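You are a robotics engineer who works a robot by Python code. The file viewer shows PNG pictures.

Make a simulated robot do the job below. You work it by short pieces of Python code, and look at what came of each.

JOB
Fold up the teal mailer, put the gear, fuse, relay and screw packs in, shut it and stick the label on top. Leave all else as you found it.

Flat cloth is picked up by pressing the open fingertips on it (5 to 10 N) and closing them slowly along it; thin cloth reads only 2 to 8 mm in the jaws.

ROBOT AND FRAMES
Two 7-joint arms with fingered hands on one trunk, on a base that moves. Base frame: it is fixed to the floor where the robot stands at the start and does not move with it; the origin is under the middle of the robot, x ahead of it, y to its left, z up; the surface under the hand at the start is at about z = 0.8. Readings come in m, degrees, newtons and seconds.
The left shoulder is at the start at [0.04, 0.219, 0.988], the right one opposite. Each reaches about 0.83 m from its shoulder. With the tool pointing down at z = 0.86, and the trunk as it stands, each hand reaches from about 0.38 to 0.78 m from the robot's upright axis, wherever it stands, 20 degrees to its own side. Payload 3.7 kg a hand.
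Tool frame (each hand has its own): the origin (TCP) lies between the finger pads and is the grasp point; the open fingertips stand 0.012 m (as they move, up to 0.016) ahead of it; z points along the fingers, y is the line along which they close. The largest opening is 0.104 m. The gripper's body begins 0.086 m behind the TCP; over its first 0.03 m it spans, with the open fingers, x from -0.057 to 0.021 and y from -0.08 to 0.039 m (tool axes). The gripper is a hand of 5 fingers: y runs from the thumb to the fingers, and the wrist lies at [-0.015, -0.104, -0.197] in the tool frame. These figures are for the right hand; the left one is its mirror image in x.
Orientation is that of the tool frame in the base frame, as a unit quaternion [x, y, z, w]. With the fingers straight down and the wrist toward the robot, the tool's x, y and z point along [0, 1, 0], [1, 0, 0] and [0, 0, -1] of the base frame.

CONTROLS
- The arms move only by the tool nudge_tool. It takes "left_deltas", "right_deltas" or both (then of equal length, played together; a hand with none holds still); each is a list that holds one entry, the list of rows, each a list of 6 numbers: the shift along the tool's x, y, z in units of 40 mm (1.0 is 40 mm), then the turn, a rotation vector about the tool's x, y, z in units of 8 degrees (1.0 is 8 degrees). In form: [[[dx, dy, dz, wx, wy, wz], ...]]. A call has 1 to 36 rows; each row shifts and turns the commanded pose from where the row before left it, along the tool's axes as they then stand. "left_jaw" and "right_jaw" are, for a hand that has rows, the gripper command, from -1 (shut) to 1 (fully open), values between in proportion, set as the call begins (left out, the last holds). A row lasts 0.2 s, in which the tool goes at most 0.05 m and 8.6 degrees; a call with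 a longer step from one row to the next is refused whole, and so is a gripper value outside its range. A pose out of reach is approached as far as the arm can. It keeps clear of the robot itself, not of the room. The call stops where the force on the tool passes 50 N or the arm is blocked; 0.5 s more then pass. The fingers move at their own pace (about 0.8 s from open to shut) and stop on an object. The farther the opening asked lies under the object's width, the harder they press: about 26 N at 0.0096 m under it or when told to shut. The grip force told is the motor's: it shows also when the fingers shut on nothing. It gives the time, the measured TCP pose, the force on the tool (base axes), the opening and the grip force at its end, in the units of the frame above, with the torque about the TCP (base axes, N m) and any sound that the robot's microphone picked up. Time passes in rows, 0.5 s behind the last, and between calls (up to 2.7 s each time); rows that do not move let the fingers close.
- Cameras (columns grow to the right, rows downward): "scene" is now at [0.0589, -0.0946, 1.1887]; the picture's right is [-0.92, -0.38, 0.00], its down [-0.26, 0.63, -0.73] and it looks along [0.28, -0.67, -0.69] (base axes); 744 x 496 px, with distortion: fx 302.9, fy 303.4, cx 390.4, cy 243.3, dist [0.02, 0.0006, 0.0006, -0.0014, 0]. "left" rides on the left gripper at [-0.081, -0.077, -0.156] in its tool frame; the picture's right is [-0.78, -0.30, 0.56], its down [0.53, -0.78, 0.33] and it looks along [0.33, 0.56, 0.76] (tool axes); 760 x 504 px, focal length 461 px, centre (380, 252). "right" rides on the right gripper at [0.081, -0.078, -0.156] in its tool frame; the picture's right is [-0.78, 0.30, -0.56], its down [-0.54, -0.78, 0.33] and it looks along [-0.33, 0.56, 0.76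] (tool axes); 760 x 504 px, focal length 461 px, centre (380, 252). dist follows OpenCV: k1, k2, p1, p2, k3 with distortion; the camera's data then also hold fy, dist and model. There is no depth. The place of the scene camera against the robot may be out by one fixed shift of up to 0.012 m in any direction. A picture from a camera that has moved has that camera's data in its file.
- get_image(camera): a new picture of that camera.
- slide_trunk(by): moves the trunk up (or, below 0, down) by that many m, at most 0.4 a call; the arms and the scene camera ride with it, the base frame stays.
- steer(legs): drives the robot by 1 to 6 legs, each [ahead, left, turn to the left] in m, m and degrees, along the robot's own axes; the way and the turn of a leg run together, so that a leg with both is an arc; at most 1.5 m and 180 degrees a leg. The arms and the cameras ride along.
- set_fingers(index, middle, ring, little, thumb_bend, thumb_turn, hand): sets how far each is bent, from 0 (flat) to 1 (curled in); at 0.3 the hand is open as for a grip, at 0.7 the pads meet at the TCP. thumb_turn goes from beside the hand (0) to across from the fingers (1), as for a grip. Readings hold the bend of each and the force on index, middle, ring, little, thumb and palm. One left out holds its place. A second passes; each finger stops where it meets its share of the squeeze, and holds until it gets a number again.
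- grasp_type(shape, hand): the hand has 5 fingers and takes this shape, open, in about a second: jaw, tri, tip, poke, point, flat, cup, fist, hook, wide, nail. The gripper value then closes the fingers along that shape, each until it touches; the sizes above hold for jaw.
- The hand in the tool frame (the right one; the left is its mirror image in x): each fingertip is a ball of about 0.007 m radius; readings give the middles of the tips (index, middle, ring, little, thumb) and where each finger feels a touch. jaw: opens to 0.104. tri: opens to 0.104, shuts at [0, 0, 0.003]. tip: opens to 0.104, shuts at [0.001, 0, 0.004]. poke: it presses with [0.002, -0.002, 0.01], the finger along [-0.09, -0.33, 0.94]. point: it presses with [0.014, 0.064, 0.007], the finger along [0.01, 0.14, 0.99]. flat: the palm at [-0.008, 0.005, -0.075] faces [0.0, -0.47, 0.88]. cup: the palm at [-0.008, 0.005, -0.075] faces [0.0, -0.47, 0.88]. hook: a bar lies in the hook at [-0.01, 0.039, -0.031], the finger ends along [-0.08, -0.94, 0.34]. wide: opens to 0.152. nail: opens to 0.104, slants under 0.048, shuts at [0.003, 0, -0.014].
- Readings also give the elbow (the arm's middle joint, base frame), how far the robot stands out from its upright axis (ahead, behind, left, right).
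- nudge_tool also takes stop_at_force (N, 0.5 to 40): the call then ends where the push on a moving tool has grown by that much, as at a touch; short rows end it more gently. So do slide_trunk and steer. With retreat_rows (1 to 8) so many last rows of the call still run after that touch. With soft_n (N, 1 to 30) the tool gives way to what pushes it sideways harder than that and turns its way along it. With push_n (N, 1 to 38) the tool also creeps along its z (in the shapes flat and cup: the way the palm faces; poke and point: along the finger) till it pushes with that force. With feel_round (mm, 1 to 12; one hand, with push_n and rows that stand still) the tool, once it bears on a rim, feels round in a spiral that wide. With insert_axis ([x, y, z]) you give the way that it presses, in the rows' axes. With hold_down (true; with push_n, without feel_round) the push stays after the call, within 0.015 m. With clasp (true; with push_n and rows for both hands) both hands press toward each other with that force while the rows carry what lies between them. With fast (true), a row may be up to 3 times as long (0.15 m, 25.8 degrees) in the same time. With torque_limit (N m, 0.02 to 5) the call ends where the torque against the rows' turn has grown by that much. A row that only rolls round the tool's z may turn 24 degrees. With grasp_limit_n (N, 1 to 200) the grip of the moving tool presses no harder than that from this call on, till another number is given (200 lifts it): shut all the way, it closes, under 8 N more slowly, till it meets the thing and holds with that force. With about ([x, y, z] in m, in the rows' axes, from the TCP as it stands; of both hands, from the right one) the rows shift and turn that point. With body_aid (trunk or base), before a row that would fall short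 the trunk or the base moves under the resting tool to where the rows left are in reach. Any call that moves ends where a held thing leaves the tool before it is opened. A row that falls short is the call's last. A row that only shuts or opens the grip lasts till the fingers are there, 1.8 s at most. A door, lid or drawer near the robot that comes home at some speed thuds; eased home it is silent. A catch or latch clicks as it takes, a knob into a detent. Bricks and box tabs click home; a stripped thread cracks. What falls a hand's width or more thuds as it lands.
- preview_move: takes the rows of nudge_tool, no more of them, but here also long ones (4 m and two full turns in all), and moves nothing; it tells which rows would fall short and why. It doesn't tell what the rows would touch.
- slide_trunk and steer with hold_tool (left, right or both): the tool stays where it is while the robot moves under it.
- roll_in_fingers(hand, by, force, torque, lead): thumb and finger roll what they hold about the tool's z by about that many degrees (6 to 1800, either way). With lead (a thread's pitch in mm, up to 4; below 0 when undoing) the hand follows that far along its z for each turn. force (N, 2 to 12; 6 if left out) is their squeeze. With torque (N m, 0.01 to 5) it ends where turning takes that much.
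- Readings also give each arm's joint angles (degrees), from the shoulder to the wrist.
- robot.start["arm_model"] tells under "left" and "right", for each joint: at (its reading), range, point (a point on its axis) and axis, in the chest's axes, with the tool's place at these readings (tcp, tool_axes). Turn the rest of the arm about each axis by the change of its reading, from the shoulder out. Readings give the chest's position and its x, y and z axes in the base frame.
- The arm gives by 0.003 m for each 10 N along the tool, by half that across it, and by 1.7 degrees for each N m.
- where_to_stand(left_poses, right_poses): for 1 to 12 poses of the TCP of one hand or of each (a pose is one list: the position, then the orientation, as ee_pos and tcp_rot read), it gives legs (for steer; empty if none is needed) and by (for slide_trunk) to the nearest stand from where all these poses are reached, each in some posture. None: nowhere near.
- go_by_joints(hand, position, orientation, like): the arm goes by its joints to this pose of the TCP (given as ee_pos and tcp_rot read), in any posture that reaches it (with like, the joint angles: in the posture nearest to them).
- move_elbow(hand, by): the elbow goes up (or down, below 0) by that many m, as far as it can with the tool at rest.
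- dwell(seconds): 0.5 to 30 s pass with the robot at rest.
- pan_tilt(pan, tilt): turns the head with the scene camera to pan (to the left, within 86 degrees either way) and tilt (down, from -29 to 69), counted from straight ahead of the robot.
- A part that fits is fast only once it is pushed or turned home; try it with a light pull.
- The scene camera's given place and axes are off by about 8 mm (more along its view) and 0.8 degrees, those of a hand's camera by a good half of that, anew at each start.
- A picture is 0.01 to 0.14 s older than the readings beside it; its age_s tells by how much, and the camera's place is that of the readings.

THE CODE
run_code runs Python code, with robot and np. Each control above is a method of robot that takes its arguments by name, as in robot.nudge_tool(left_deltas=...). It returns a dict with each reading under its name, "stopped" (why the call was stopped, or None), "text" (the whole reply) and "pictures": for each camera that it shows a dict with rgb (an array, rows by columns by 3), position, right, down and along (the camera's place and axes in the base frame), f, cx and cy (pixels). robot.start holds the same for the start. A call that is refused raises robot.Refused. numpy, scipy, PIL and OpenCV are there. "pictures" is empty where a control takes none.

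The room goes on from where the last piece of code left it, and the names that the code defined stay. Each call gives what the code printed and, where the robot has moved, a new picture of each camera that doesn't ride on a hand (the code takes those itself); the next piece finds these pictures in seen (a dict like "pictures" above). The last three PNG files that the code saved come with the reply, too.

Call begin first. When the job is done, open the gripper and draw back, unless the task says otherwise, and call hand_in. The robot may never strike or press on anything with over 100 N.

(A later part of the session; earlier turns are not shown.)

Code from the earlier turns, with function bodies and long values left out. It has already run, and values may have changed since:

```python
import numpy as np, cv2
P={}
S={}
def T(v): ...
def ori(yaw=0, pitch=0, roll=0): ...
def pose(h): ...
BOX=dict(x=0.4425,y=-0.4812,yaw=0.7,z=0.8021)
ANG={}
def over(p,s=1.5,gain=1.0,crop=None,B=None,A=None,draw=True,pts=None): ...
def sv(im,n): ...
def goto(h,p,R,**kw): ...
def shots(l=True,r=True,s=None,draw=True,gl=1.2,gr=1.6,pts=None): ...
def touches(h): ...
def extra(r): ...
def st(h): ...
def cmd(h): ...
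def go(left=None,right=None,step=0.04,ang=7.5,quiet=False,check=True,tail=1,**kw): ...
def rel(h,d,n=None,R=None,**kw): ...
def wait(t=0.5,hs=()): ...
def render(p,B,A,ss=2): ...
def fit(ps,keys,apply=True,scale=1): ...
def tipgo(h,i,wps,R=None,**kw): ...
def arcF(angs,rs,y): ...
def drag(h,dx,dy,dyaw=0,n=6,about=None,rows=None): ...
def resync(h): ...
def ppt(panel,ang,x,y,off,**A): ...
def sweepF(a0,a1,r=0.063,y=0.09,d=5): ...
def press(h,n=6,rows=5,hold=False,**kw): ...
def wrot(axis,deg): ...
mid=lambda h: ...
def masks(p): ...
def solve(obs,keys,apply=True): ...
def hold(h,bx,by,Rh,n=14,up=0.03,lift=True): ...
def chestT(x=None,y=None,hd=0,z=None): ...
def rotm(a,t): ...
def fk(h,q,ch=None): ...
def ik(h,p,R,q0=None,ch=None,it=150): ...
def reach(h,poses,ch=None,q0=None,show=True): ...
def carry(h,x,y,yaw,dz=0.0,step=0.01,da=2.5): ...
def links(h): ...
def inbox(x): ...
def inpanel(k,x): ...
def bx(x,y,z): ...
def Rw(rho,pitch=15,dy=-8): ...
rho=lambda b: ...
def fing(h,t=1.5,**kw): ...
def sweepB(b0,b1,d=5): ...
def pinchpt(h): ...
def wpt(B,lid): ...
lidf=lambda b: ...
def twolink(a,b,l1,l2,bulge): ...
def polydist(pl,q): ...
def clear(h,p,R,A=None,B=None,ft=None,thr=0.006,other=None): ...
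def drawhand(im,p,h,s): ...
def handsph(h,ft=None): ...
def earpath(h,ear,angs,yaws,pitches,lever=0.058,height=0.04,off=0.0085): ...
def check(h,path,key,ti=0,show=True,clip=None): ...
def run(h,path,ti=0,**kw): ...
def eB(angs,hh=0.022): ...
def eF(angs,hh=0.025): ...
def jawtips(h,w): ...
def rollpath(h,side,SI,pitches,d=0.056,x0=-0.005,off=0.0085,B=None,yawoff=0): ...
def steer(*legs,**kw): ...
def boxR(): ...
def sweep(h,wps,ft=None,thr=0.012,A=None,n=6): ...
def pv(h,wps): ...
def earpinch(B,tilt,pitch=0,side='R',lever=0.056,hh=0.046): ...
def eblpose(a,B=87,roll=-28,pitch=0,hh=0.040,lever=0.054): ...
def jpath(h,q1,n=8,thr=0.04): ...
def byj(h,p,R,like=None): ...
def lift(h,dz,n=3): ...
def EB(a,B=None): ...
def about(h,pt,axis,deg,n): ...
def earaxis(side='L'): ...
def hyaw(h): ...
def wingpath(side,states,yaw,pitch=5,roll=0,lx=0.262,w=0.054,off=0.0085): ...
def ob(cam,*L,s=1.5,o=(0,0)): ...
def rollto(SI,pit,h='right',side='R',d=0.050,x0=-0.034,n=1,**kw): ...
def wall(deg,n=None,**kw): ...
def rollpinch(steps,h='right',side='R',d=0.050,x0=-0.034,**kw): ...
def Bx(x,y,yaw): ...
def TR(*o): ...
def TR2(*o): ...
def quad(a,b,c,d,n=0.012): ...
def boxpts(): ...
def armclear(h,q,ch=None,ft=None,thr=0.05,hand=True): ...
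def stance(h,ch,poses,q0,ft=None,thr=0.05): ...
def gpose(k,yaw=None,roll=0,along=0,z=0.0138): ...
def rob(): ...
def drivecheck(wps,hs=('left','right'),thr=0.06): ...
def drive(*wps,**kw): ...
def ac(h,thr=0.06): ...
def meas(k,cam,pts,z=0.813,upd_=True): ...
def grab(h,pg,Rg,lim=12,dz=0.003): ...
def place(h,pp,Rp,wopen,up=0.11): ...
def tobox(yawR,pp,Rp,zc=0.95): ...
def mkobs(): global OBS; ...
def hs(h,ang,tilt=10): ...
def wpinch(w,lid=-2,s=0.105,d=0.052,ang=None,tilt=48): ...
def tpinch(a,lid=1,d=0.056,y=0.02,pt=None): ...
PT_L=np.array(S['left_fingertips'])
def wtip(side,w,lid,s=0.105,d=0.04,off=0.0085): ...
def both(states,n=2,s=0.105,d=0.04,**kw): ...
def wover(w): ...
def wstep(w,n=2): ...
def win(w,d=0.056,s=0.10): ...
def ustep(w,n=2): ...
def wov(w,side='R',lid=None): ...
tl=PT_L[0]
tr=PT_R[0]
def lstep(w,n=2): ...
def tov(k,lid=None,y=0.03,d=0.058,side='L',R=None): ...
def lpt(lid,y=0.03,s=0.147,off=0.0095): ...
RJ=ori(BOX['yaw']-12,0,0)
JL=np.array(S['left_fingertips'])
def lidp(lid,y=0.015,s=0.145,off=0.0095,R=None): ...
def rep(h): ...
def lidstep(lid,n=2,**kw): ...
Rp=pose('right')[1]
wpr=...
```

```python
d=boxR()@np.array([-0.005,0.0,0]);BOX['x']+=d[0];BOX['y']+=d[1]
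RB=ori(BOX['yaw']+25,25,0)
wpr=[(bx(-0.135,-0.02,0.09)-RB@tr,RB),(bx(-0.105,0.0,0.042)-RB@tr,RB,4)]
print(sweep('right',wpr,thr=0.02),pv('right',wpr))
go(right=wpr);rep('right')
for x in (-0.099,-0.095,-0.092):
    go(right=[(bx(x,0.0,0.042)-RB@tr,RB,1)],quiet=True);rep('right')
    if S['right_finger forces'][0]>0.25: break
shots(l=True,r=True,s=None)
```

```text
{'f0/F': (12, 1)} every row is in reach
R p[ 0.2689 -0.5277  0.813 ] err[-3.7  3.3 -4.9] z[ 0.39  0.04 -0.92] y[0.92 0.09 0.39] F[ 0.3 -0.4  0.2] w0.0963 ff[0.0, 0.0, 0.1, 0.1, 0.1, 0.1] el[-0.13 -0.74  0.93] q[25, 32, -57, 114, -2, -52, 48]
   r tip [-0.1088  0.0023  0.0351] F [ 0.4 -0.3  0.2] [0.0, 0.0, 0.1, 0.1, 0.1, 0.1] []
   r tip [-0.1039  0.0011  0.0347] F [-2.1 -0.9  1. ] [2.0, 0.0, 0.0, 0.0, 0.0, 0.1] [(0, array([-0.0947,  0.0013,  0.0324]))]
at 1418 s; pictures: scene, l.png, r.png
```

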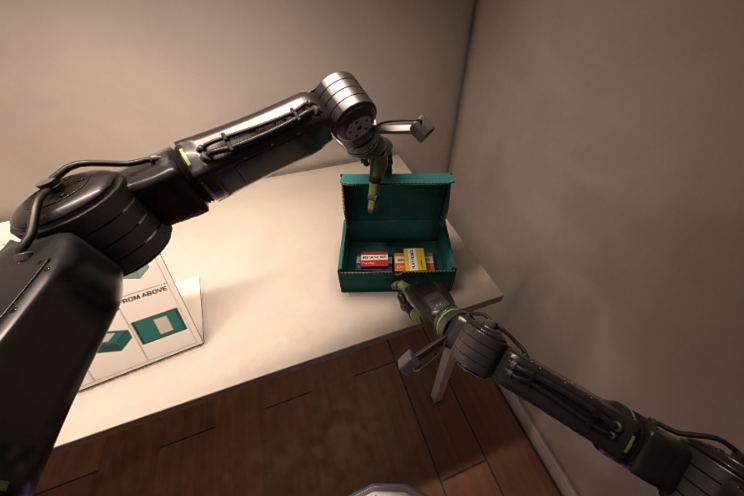

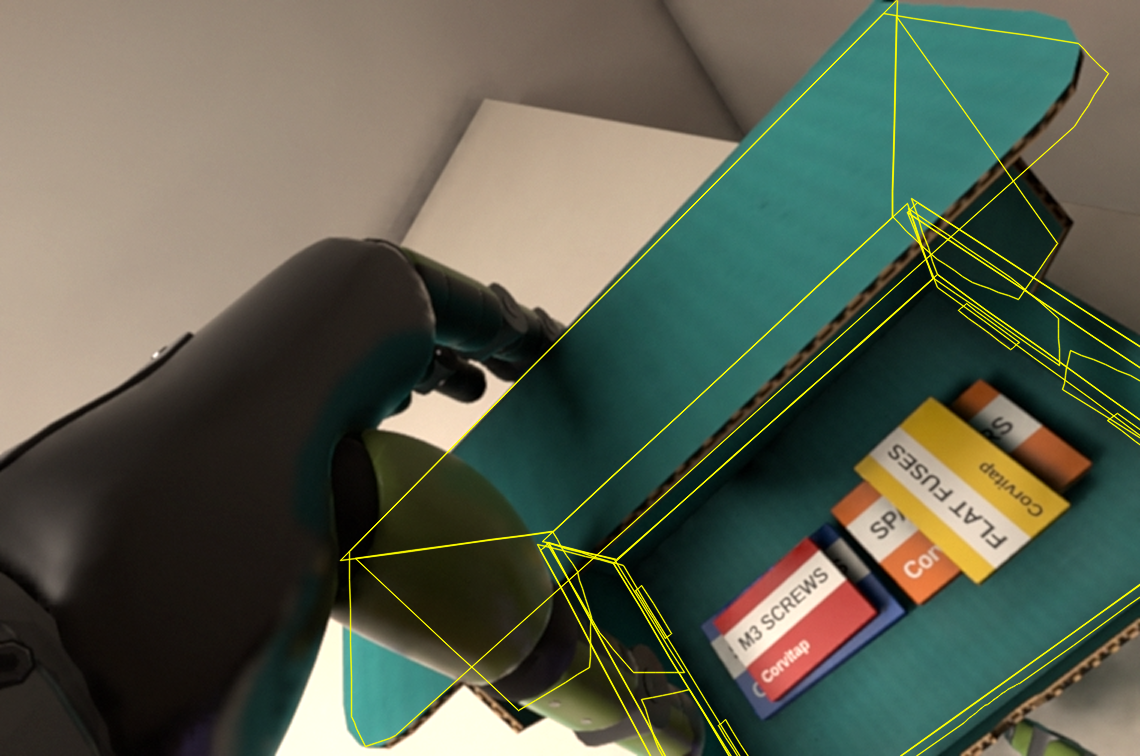

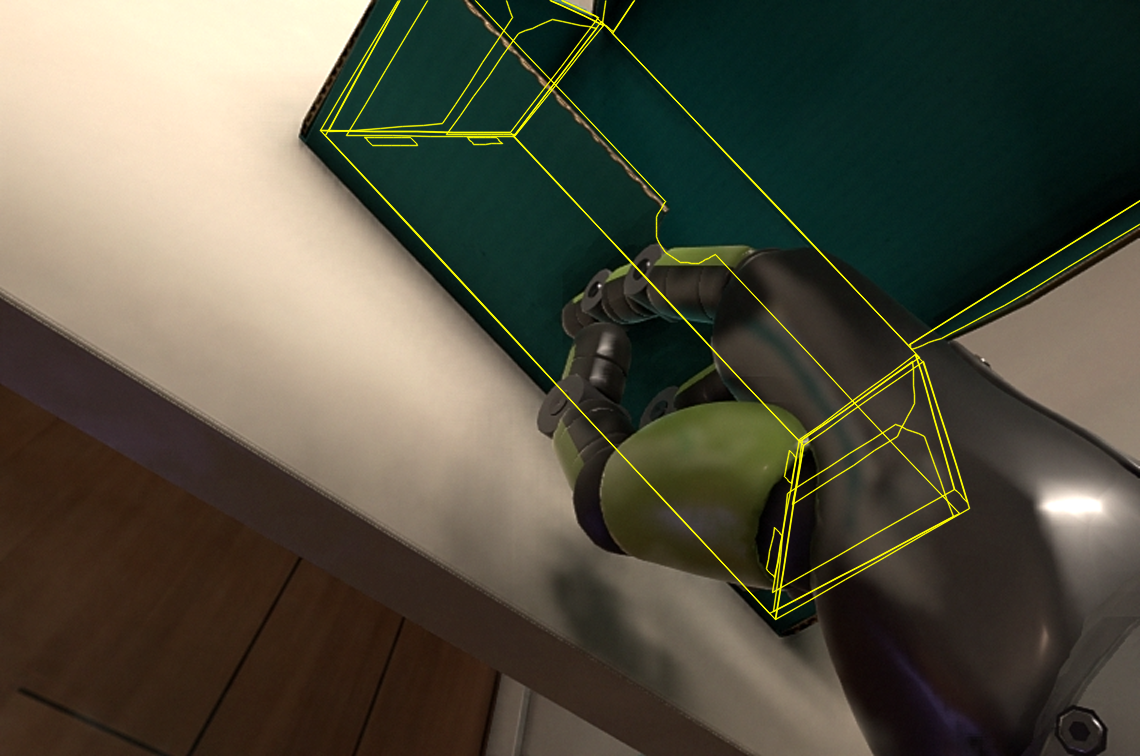

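```python
d=boxR()@np.array([-0.0085,0.0,0]);BOX['x']+=d[0];BOX['y']+=d[1]
ANG['B']=90
rep('left');rep('right')
for a in (18,24,30):
    lidstep(a,s=0.143-0.0002*(a-18));rep('right')
shots(l=True,r=True,s=(280,540,110,330))
```

```text
l tip [0.0582 0.0166 0.2159] F [0.7 0.3 0.6] [0.7, 0.0, 0.0, 0.1, 0.1, 0.0] [(0, array([0.0455, 0.0182, 0.2312]))]
   r tip [-0.0954  0.0011  0.0347] F [-2.1 -0.9  1. ] [2.0, 0.0, 0.0, 0.0, 0.0, 0.1] [(0, array([-0.0862,  0.0013,  0.0324]))]
18 None
   l tip [0.0498 0.0147 0.2182] F [1.5 0.3 0.8] [1.1, 0.0, 0.0, 0.1, 0.0, 0.0] [(0, array([0.0377, 0.0152, 0.2298]))]
   r tip [-0.0929  0.0024  0.0367] F [-2.2 -0.9 -0.5] [1.1, 0.0, 0.0, 0.0, 0.0, 0.0] [(0, array([-0.0841,  0.0023,  0.0357]))]
24 None
   l tip [0.0288 0.0162 0.209 ] F [ 1.5 -1.4  0.7] [1.9, 0.0, 0.1, 0.0, 0.0, 0.0] [(0, array([0.0166, 0.0167, 0.2215]))]
   r tip [-0.0928  0.0018  0.0364] F [-0.6  0.4  0.7] [0.4, 0.0, 0.0, 0.0, 0.1, 0.1] [(0, array([-0.0849,  0.0007,  0.0348]))]
30 None
   l tip [0.0189 0.0164 0.2049] F [0.9 0.2 2.5] [1.9, 0.0, 0.1, 0.0, 0.1, 0.1] [(0, array([0.0132, 0.0163, 0.2026]))]
   r tip [-0.0939  0.001   0.0356] F [ 0.4 -0.9 -0.6] [0.4, 0.1, 0.0, 0.0, 0.0, 0.1] [(0, array([-0.0848,  0.0008,  0.0347]))]
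at 1421 s; pictures: scene, l.png, r.png, s.png
```

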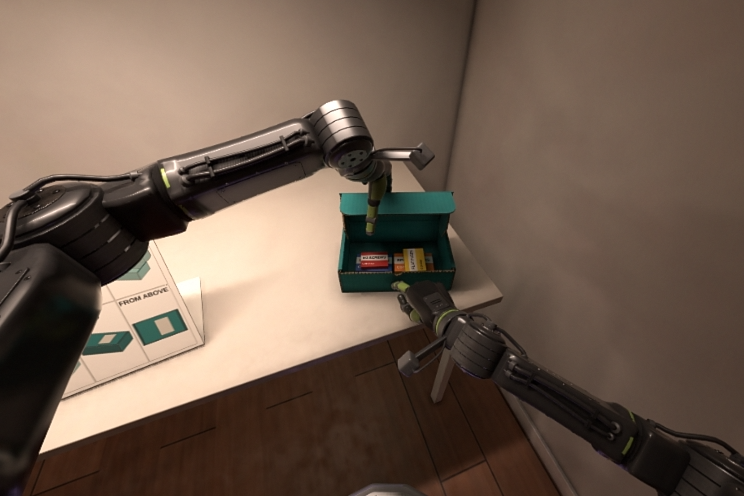

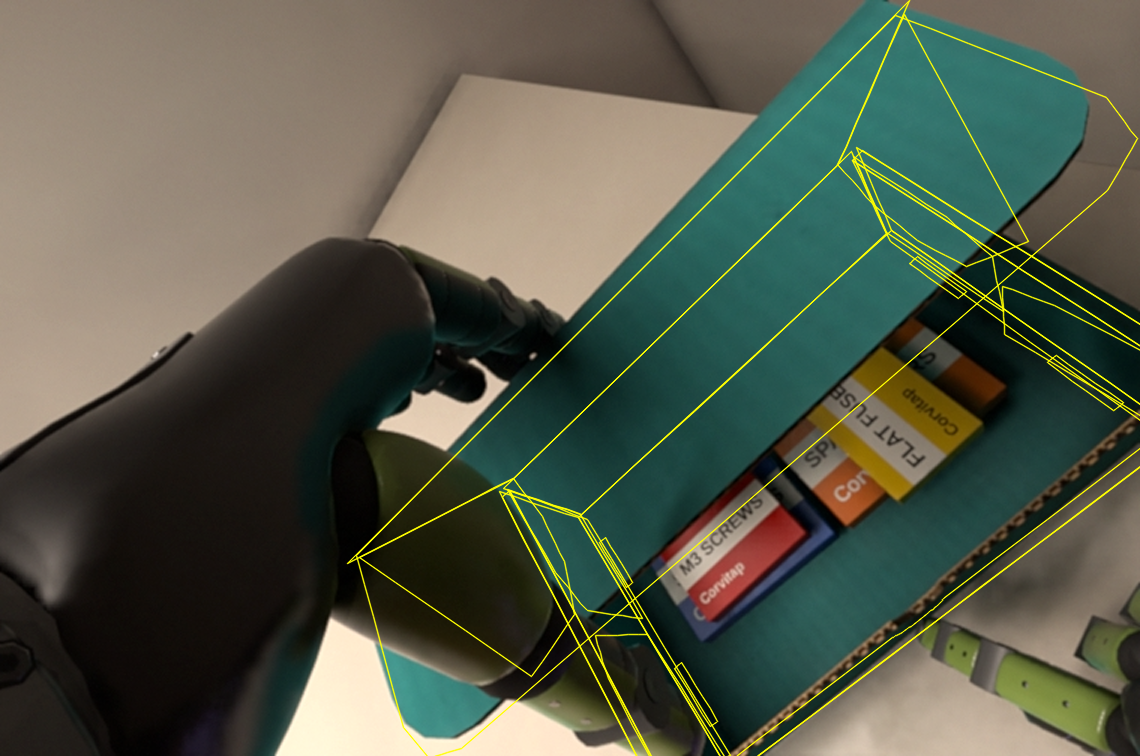

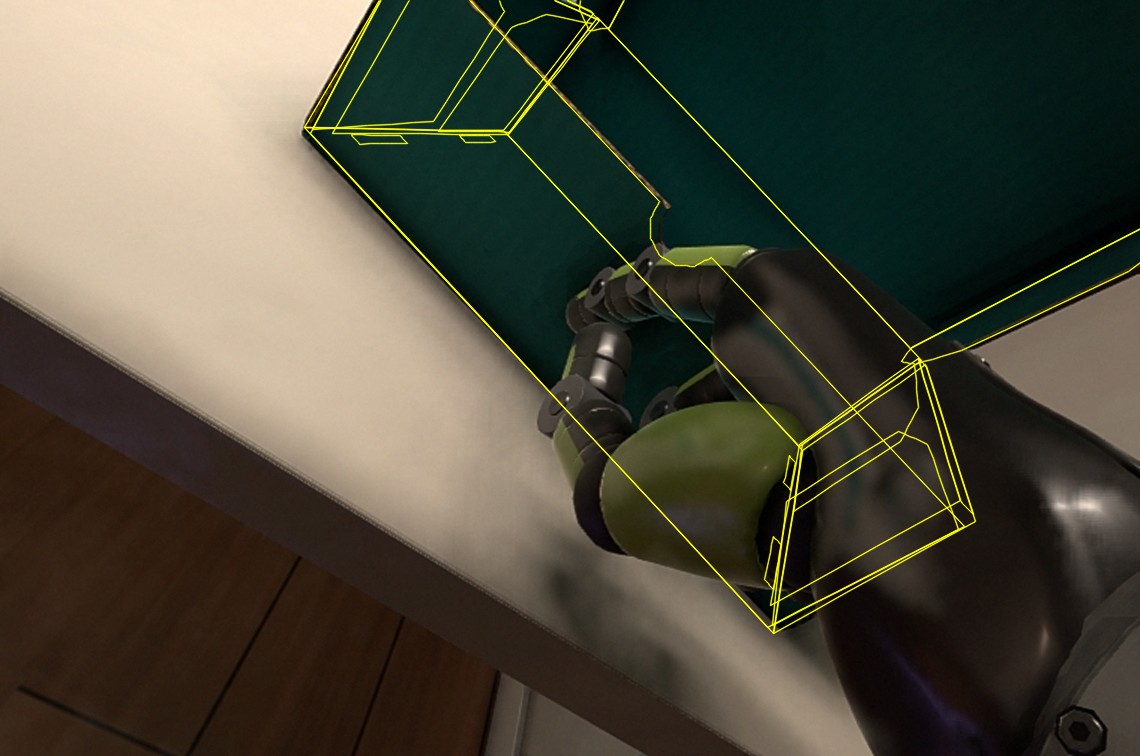

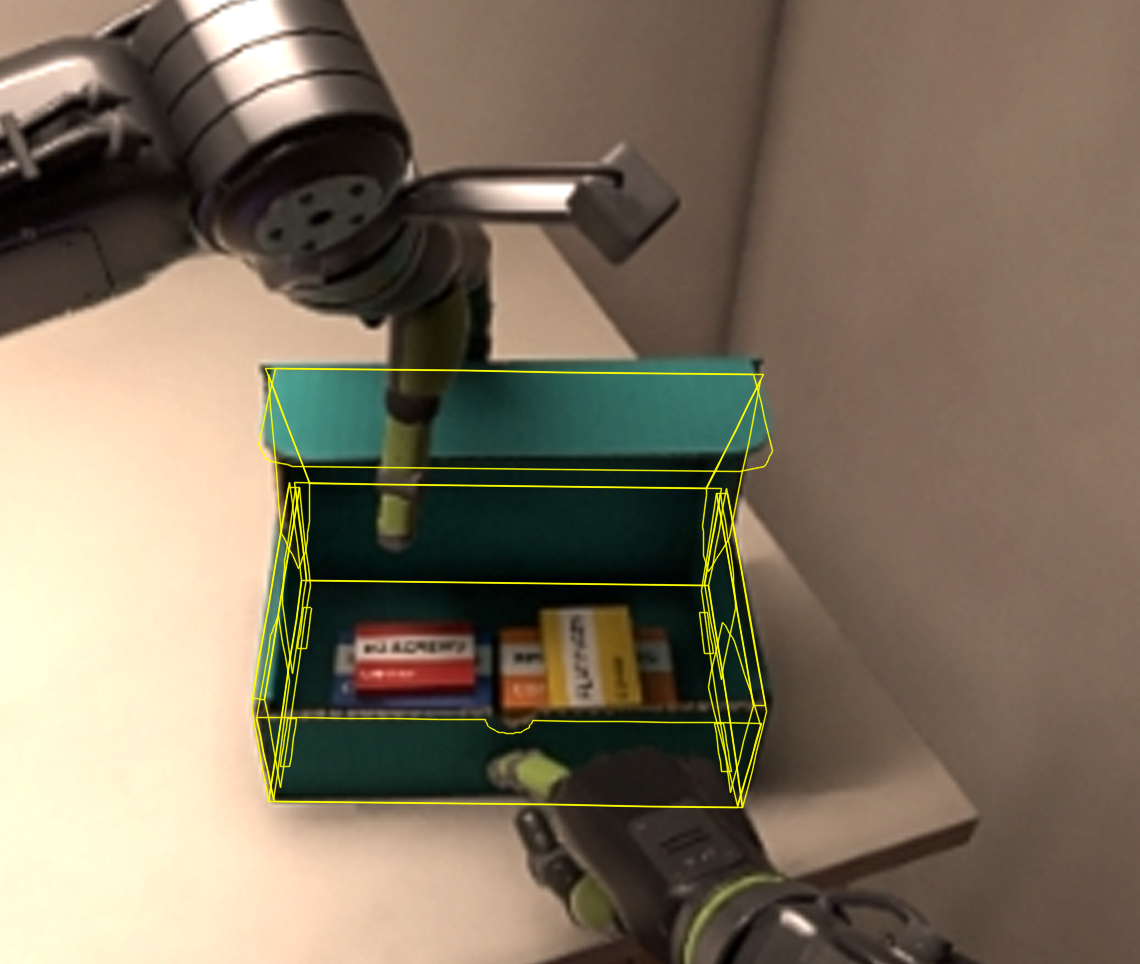

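```python
BOX['yaw']+=1.7;ANG['F']=89
for a in (35,40,45,49):
    lidstep(a,s=0.14)
    if max(S['left_finger forces'])>4: break
rep('right')
shots(l=True,r=True,s=(290,520,140,320))
```

```text
35 None
   l tip [0.0095 0.0167 0.1978] F [ 1.5 -0.4  1.8] [1.8, 0.1, 0.1, 0.0, 0.0, 0.0] [(0, array([0.0044, 0.016 , 0.1951]))]
40 None
   l tip [-0.0008  0.0175  0.192 ] F [ 1.5 -1.8  0.3] [1.9, 0.1, 0.0, 0.0, 0.0, 0.0] [(0, array([-0.0058,  0.0181,  0.1888]))]
45 None
   l tip [-0.0099  0.0167  0.1834] F [1.  0.2 0.9] [1.9, 0.0, 0.0, 0.0, 0.0, 0.0] [(0, array([-0.0145,  0.0156,  0.1801]))]
49 None
   l tip [-0.0141  0.0156  0.1785] F [ 1.6 -0.2  1. ] [1.3, 0.5, 0.0, 0.0, 0.1, 0.0] [(0, array([-0.0181,  0.0158,  0.1748])), (1, array([-0.0164,  0.0322,  0.1724]))]
   r tip [-0.0933  0.0036  0.037 ] F [ 0.8 -0.1  0.9] [0.1, 0.0, 0.0, 0.0, 0.0, 0.0] []
at 1425 s; pictures: scene, l.png, r.png, s.png
```

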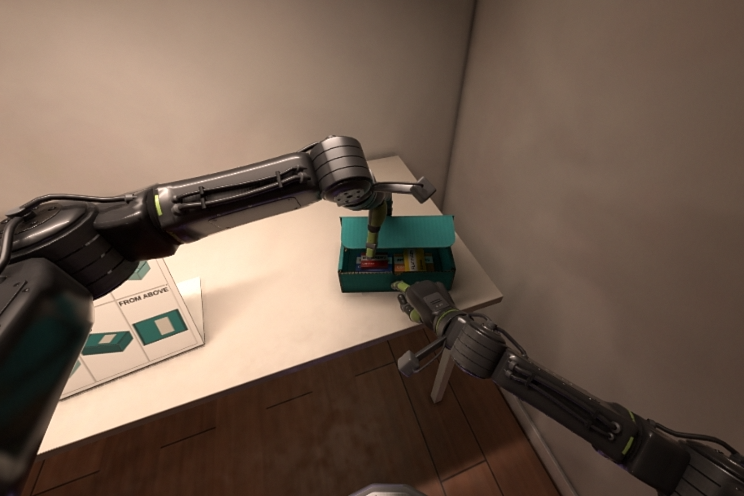

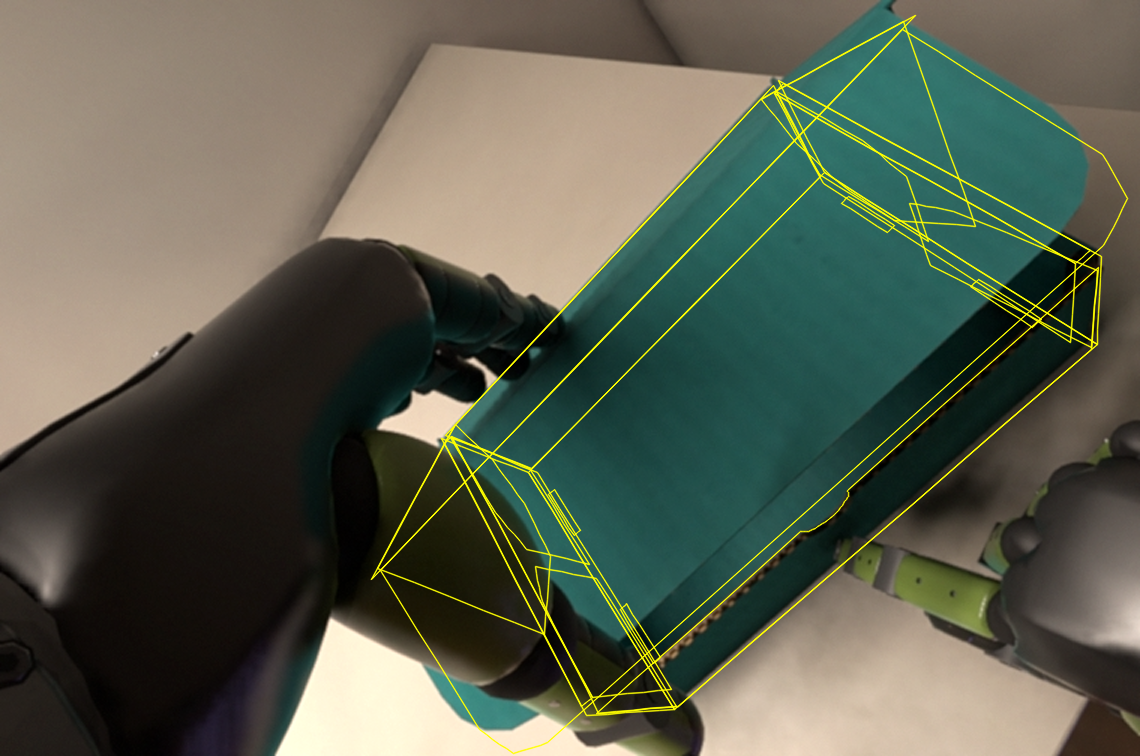

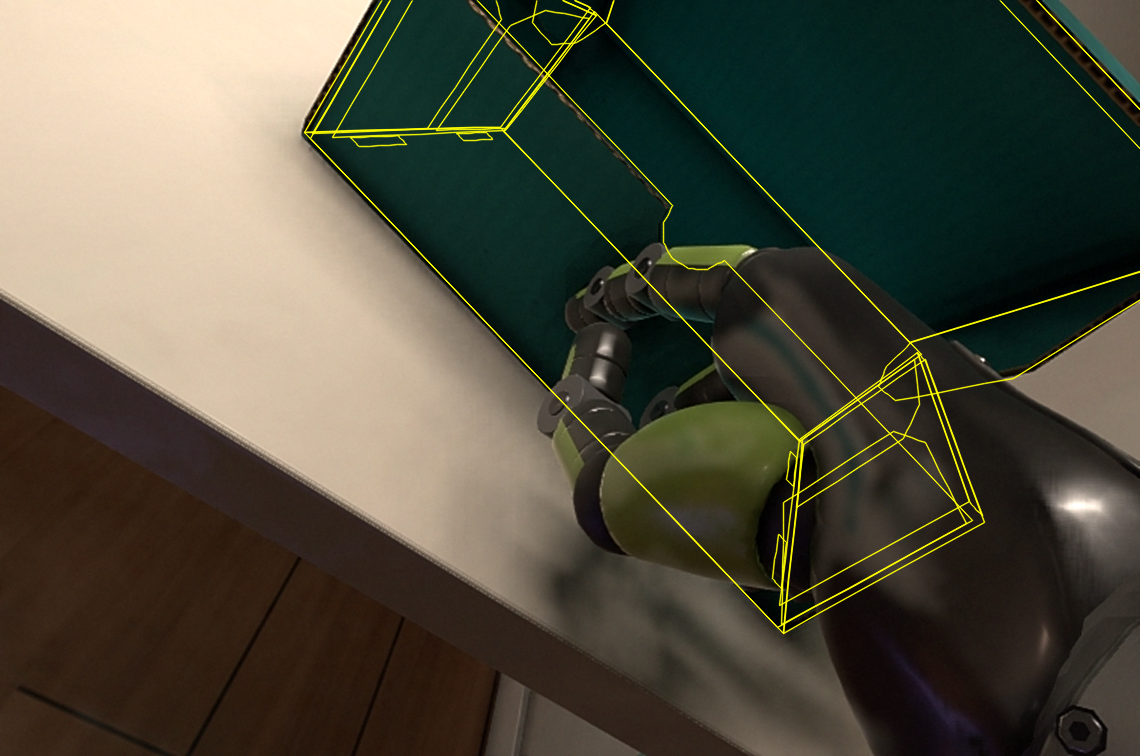

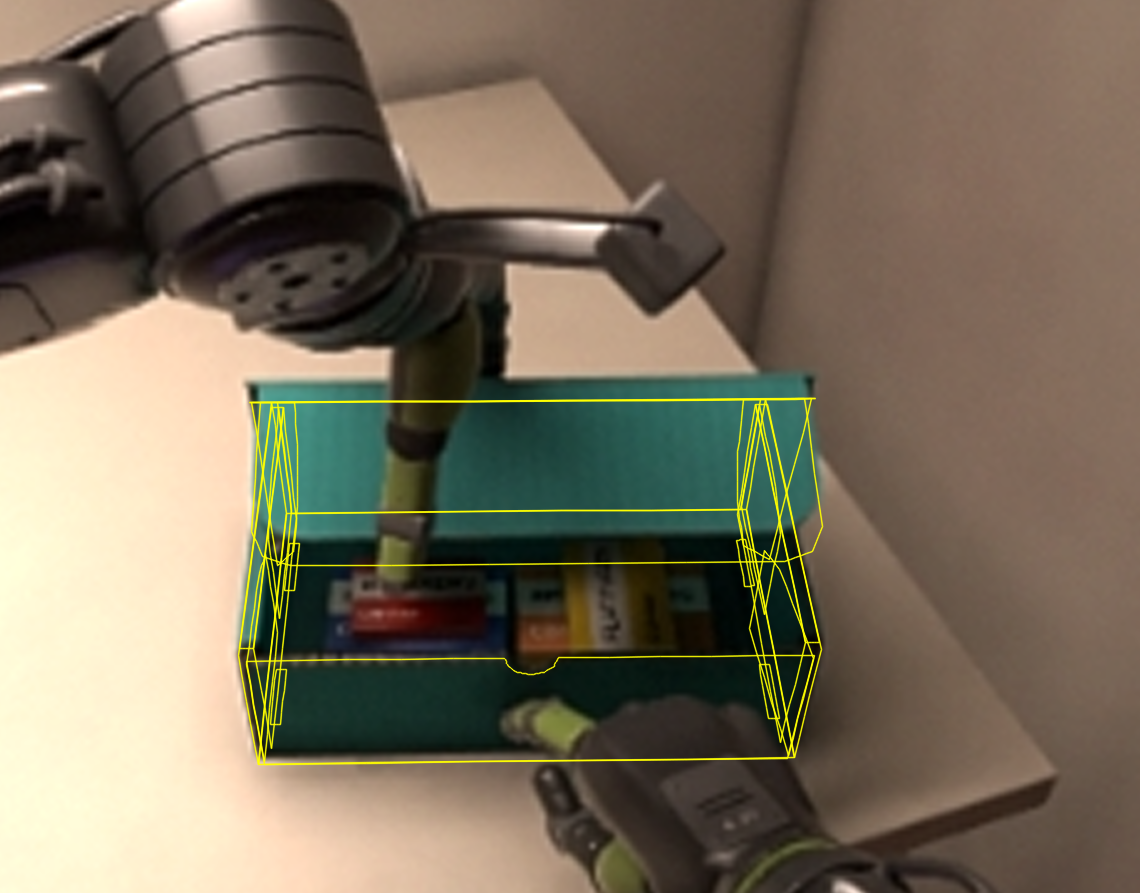

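```python
ANG['lid']=46;ANG['tuck']=57
RB=ori(BOX['yaw']+25,25,0)
def tkp(k,lid,y=-0.004,d=0.058,off=0.0095,R=None):
    R=RB if R is None else R
    return ppt('tuck',k,0.32+d,y,-off,lid=lid)-R@tr,R
wpr=[(bx(-0.125,-0.01,0.06)-RB@tr,RB),(bx(-0.135,-0.03,0.14)-RB@tr,RB),(bx(-0.125,-0.02,0.20)-RB@tr,RB),tkp(57,46,off=0.022)]
print(sweep('right',wpr,thr=0.015),pv('right',wpr))
for k,l in ((57,46),(80,46),(104,46),(104,55),(104,63),(100,68)):
    print(k,l,np.round(inbox(tkp(k,l)[0]+RB@tr),4),'tuck tip',np.round(inbox(ppt('tuck',k,0.393,0,0,lid=l)),4),clear('right',*tkp(k,l),A={'tuck':k,'lid':l},other=lidp(l+2,s=0.14),thr=0.01))
```

```text
{'f0/F': (6, 0), 'f0/tuck': (15, 3)} every row is in reach
57 46 [-0.091  -0.004   0.1857] tuck tip [-0.1035 -0.      0.173 ] {'f0/tuck': 2}
80 46 [-0.0849 -0.004   0.163 ] tuck tip [-0.0914  0.      0.1465] {'f0/tuck': 2}
104 46 [-0.0696 -0.004   0.144 ] tuck tip [-0.0689 -0.      0.1262] {'f0/tuck': 2}
104 55 [-0.0779 -0.004   0.1195] tuck tip [-0.0744 -0.      0.102 ] {'f0/tuck': 2}
104 63 [-0.082  -0.004   0.0968] tuck tip [-0.0761 -0.      0.0801] {'f0/tuck': 2}
100 68 [-0.0868 -0.004   0.0838] tuck tip [-0.0806  0.      0.0672] {'f0/F': 3, 'f0/tuck': 2}
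at 1425 s; pictures: scene
```

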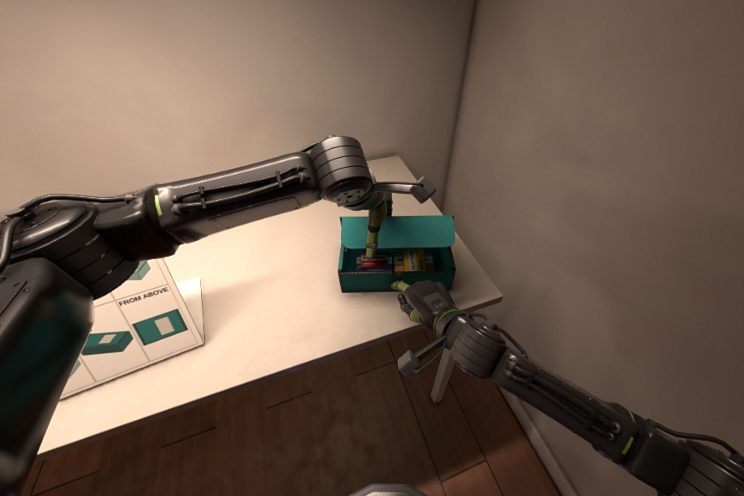

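```python
go(right=wpr);rep('right');rep('left')
shots(l=True,r=True,s=(290,520,140,320))
```

```text
R p[ 0.2779 -0.5379  0.97  ] err[ 4.2  2.1 -3.7] z[ 0.39  0.05 -0.92] y[0.91 0.12 0.39] F[0.5 0.  0.1] w0.0 ff[0.0, 0.1, 0.0, 0.0, 0.0, 0.0] el[-0.07 -0.77  0.99] q[44, 34, -51, 126, 22, -72, 42]
   r tip [-0.0891 -0.0004  0.1925] F [0.5 0.2 0.1] [0.0, 0.1, 0.0, 0.0, 0.0, 0.0] []
   l tip [-0.0169  0.0156  0.178 ] F [ 1.5 -0.1  1.1] [1.0, 0.4, 0.0, 0.0, 0.1, 0.0] [(0, array([-0.0212,  0.0144,  0.1741])), (1, array([-0.0196,  0.0321,  0.171 ]))]
at 1427 s; pictures: scene, l.png, r.png, s.png
```

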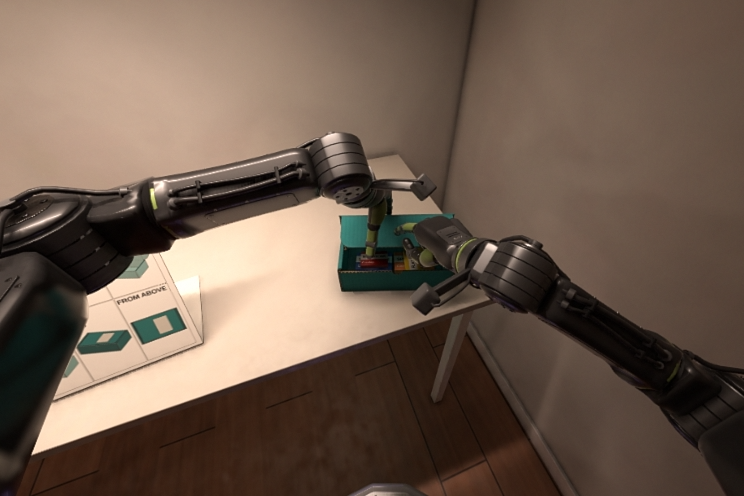

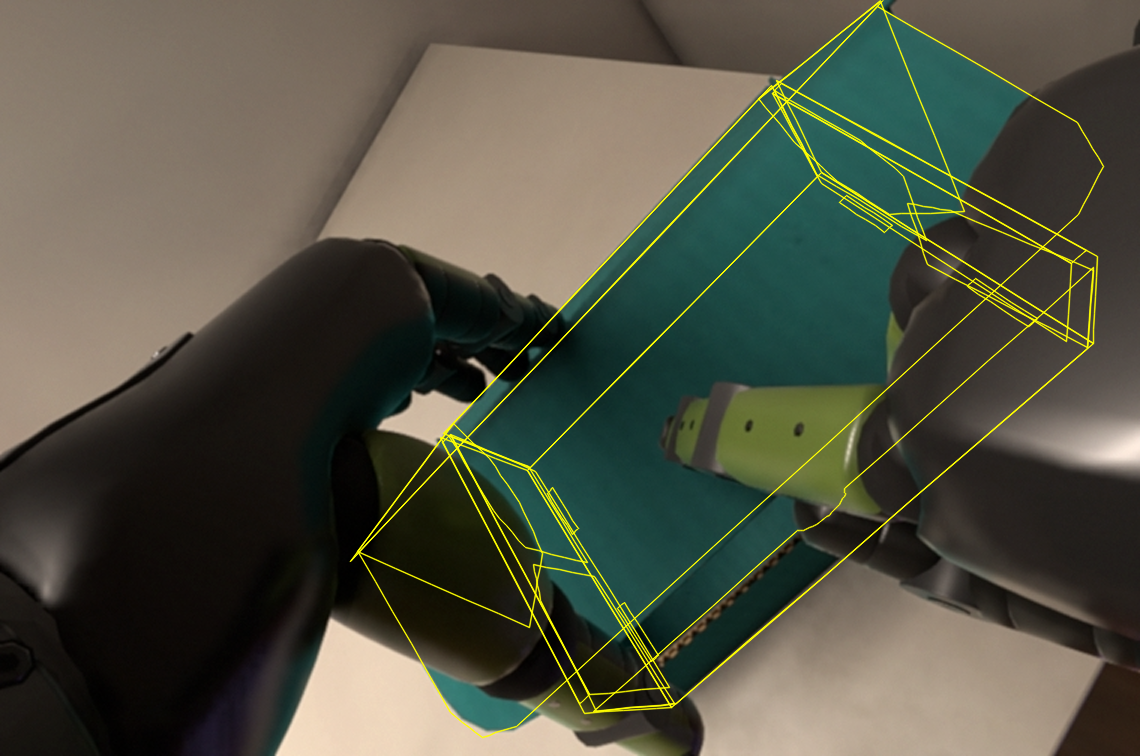

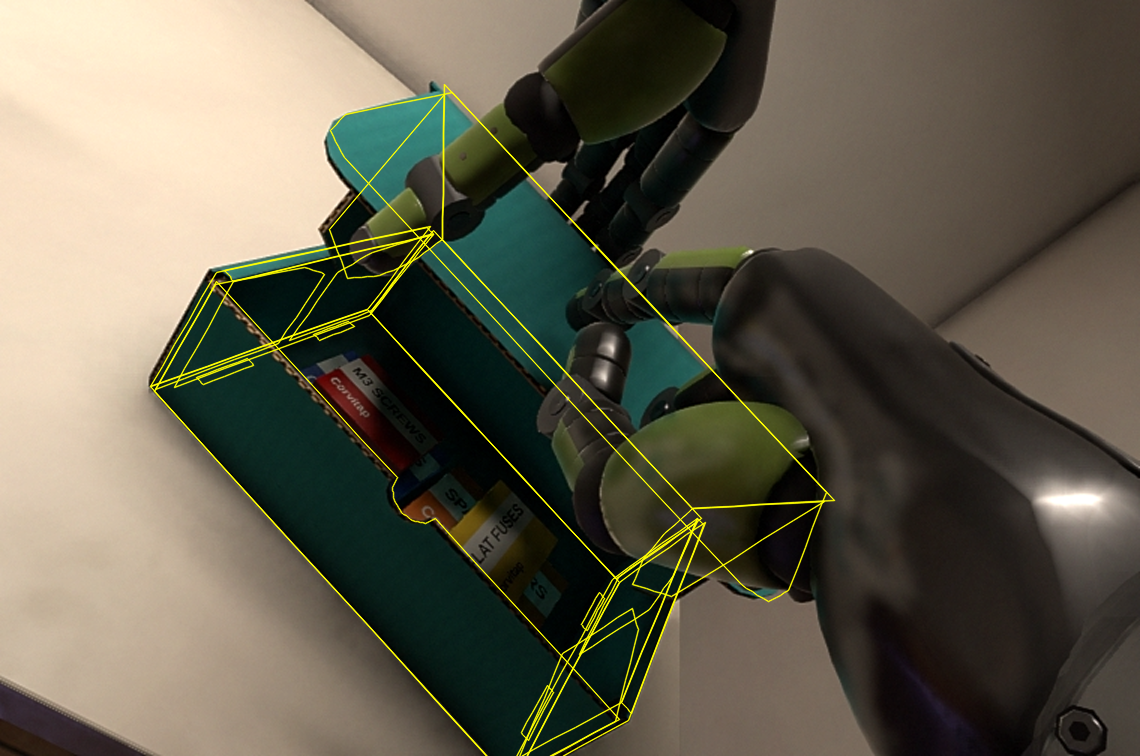

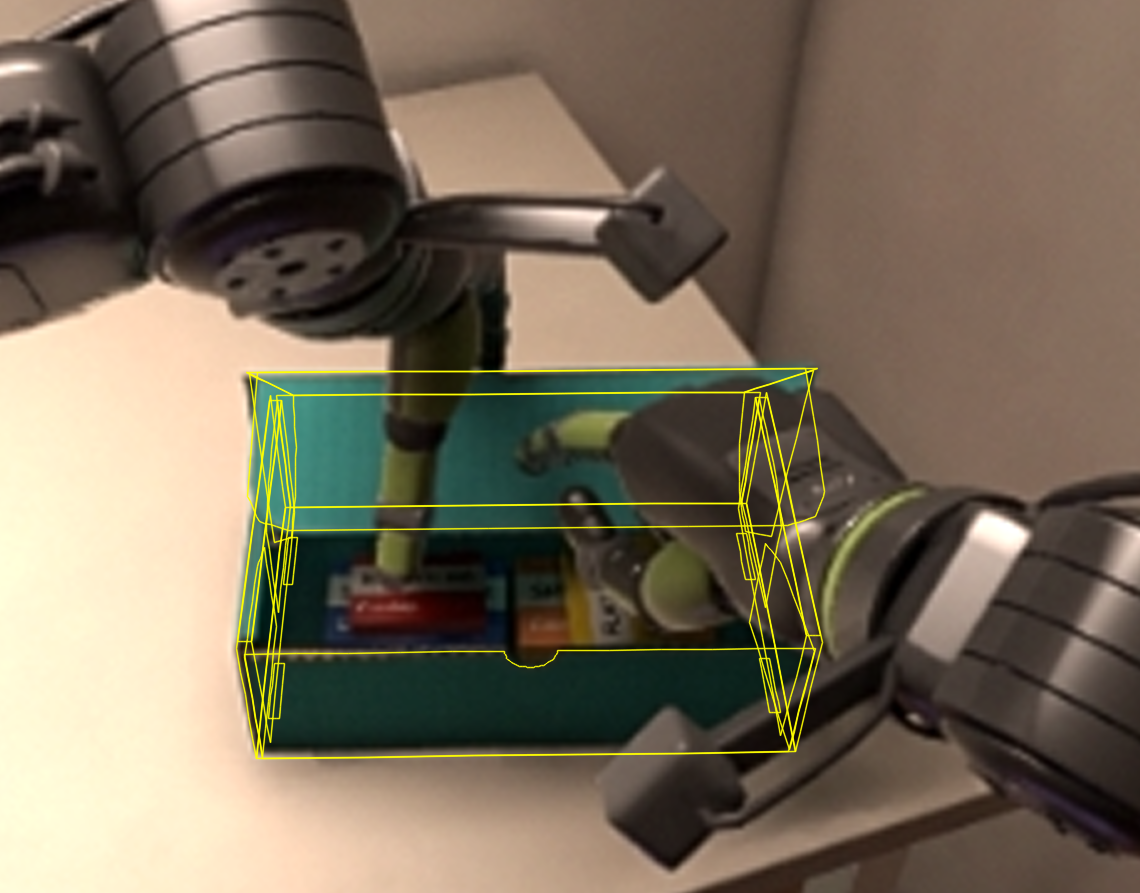

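```python
ANG['lid']=47
def tstep(k,lid,n=2,left=None,**kw):
    p,R=tkp(k,lid,**kw);a={'right':[(p,R,n)]}
    if left is not None: a['left']=[lidp(left,s=0.138)+(n,)]
    r=go(quiet=True,**a);ANG['tuck']=k;ANG['lid']=lid
    print(k,lid,'want',np.round(inbox(p+R@tr),4),r['stopped']);rep('right');rep('left')
for k in (62,74,86,95): tstep(k,47,d=0.056)
shots(l=True,r=True,s=None)
```

```text
62 47 want [-0.0903 -0.004   0.1782] None
   r tip [-0.0886  0.0013  0.1719] F [0.2 1.2 0.9] [0.9, 0.0, 0.0, 0.0, 0.0, 0.0] [(0, array([-0.0864,  0.0008,  0.1665]))]
   l tip [-0.0178  0.0162  0.1778] F [-0.1  0.2  0.4] [0.3, 0.0, 0.1, 0.1, 0.0, 0.0] [(0, array([-0.022 ,  0.0157,  0.1714]))]
74 47 want [-0.0872 -0.004   0.1667] None
   r tip [-0.0876  0.0001  0.1608] F [-1.4 -0.2  1.6] [2.3, 0.1, 0.1, 0.0, 0.1, 0.0] [(0, array([-0.0796, -0.    ,  0.1578]))]
   l tip [-0.0215  0.0173  0.177 ] F [-0.1  0.3  1. ] [0.1, 0.2, 0.1, 0.0, 0.0, 0.0] []
86 47 want [-0.0817 -0.004   0.1562] None
   r tip [-0.0826 -0.0016  0.1509] F [-0.6  0.1  1.9] [1.9, 0.1, 0.0, 0.0, 0.1, 0.1] [(0, array([-0.0732, -0.0018,  0.149 ]))]
   l tip [-0.0215  0.0171  0.177 ] F [-0.1  0.4 -0.7] [0.0, 0.1, 0.1, 0.0, 0.0, 0.0] []
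95 47 want [-0.0762 -0.004   0.1492] None
   r tip [-0.0767 -0.0004  0.1436] F [-1.3  0.3  1. ] [1.7, 0.0, 0.1, 0.0, 0.1, 0.1] [(0, array([-0.0678, -0.0009,  0.1413]))]
   l tip [-0.0214  0.0172  0.1769] F [-0.3  0.7  0.6] [0.0, 0.0, 0.0, 0.0, 0.0, 0.0] []
at 1431 s; pictures: scene, l.png, r.png
```

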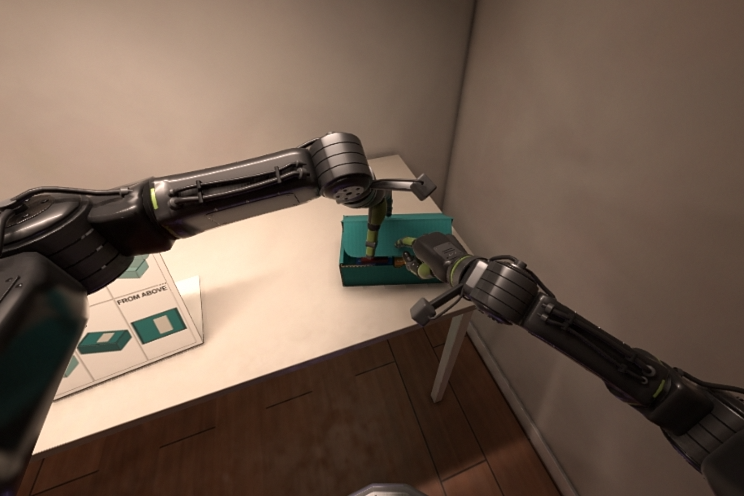

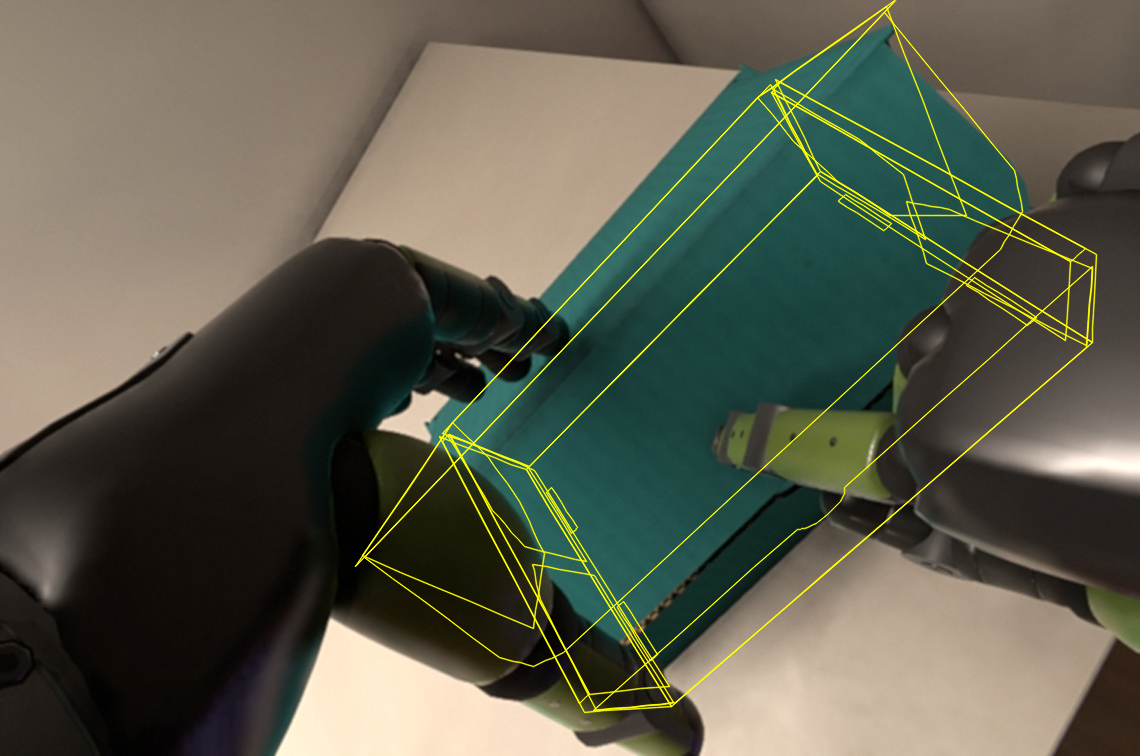

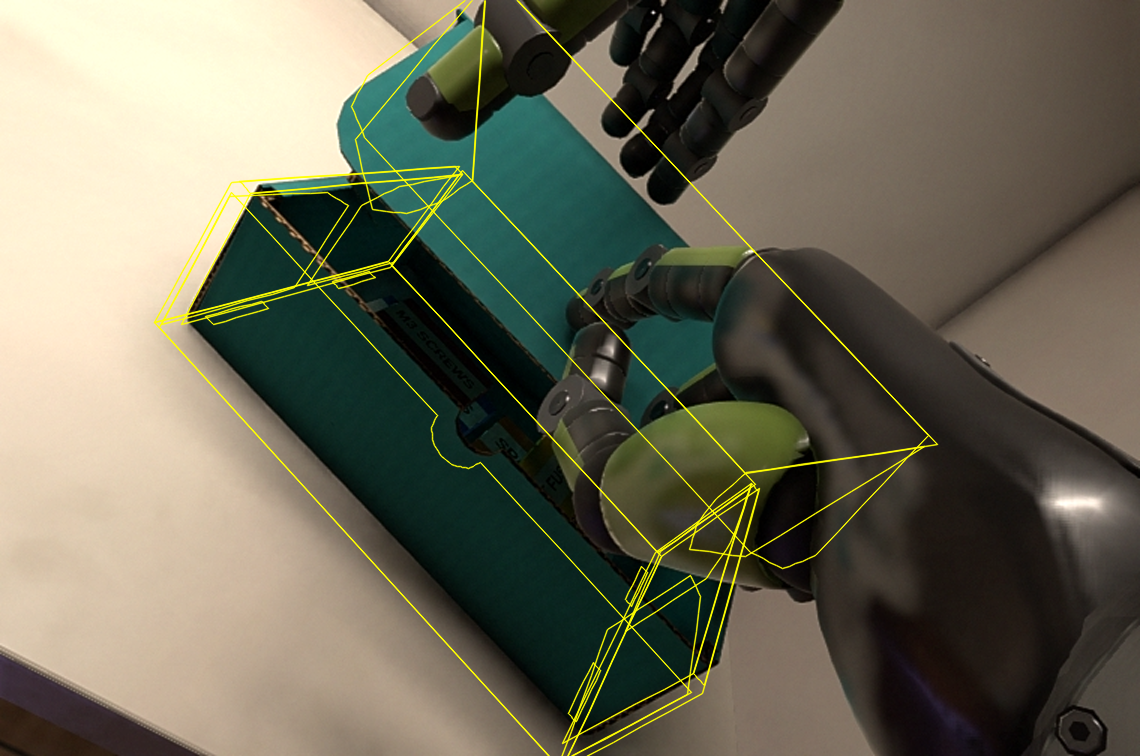

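```python
solve(ob('r',(262,193,'F',-0.159,0.122),(191,320,'base',-0.082,0.125),(462,407,'F',-0.159,0.0115),(570,742,'base',-0.082,-0.125),(712,664,'F',-0.159,-0.122),(461,12,'lid',0.32,0.1135),(339,122,'tuck',0.389,0.104))+ob('l',(742,68,'B',0.161,-0.122),(428,428,'B',0.161,0.122),(890,30,'lid',0.32,-0.1135),(664,668,'base',-0.082,0.125))[:3],['x','y','yaw','F','B','lid','tuck'])
rep('right');rep('left');mkobs()
q0=S['left_joint angles'];ch=chestT()
res=[]
for yw in (-50,-60,-70,-80):
  for pt in (0,10,20,30):
    for rl in (-10,0,10,20):
        R=ori(BOX['yaw']+yw,pt,rl);p=bx(0.0925,0.01,0.055)-R@tl
        c={k:v for k,v in clear('left',p,R,ft=PT_L,thr=0.04).items() if k not in('f0/B','f0/lid','f0/base')}
        c0=clear('left',p,R,ft=PT_L,thr=0.04)
        k=min(c,key=c.get);q,e,pts=ik('left',p,R,q0,ch)
        res.append((c[k],k,c0.get('f0/B'),c0.get('f0/lid'),yw,pt,rl,round(e,3),round(float(np.linalg.norm(pts[5]-pts[1])),3)))
for r in sorted(res,key=lambda r:-r[0])[:25]: print(r)
sv(over(P['l'],gain=1.2),'l.png');sv(over(P['r'],gain=1.6),'r.png')
```

```text
{'x': 0.4337, 'y': -0.5486, 'yaw': -16.1, 'F': 89.0, 'B': 88.5, 'lid': 55.8, 'tuck': 74.8} res [-0.3  0.9 -4.9 -0.3  0.1 -0.8  7.4 -1.9 -4.1 -1.1  3.9 -1.3 -4.5  0.3
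 -0.7  2.3  2.2 -7.2  1.2 -1.4]
   r tip [-0.0921  0.0022  0.1436] F [-1.2  0.3  1. ] [1.7, 0.0, 0.1, 0.0, 0.1, 0.1] [(0, array([-0.0832,  0.0015,  0.1413]))]
   l tip [-0.0364  0.0184  0.1769] F [-0.3  0.7  0.6] [0.0, 0.0, 0.0, 0.0, 0.0, 0.0] []
(-6, 'th/B', 1, 4, -80, 0, -10, np.float64(0.089), 0.611)
(-9, 'th/lid', 1, 4, -70, 0, -10, np.float64(0.066), 0.611)
(-9, 'th/lid', 0, 0, -80, 0, 0, np.float64(0.064), 0.61)
(-9, 'th/lid', -4, -4, -80, 0, 10, np.float64(0.037), 0.611)
(-10, 'th/lid', 1, 3, -60, 0, -10, np.float64(0.041), 0.611)
(-10, 'th/lid', 0, 0, -70, 0, 0, np.float64(0.041), 0.61)
(-10, 'th/lid', -4, -4, -70, 0, 10, np.float64(0.015), 0.611)
(-10, 'th/lid', -8, -7, -80, 0, 20, np.float64(0.01), 0.611)
(-10, 'th/lid', 0, 0, -80, 10, 0, np.float64(0.062), 0.611)
(-11, 'thenar/lid', -1, -1, -50, 0, 0, np.float64(0.0), 0.609)
(-11, 'th/B', 1, 4, -80, 10, -10, np.float64(0.085), 0.61)
(-12, 'thenar/lid', 0, 0, -60, 0, 0, np.float64(0.018), 0.611)
(-12, 'thenar/lid', -1, -1, -70, 10, 0, np.float64(0.035), 0.611)
(-12, 'thenar/B', 1, 3, -80, 20, -10, np.float64(0.083), 0.611)
(-13, 'thenar/lid', 1, 2, -50, 0, -10, np.float64(0.018), 0.61)
(-13, 'thenar/lid', -7, -7, -50, 0, 20, np.float64(0.0), 0.568)
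(-13, 'thenar/lid', -6, -6, -50, 10, 10, np.float64(0.0), 0.573)
(-13, 'thenar/lid', -4, -4, -60, 0, 10, np.float64(0.0), 0.606)
(-13, 'thenar/lid', -6, -6, -60, 10, 10, np.float64(0.0), 0.597)
(-13, 'thenar/lid', -5, -5, -70, 10, 10, np.float64(0.013), 0.611)
(-13, 'thenar/lid', -9, -8, -70, 10, 20, np.float64(0.0), 0.601)
(-13, 'thenar/lid', 1, 1, -70, 20, -10, np.float64(0.052), 0.611)
(-13, 'thenar/lid', -4, -4, -80, 10, 10, np.float64(0.04), 0.61)
(-13, 'thenar/lid', -8, -7, -80, 10, 20, np.float64(0.018), 0.611)
(-13, 'thenar/lid', -9, -7, -80, 20, 20, np.float64(0.031), 0.61)
at 1431 s; pictures: l.png, r.png
```

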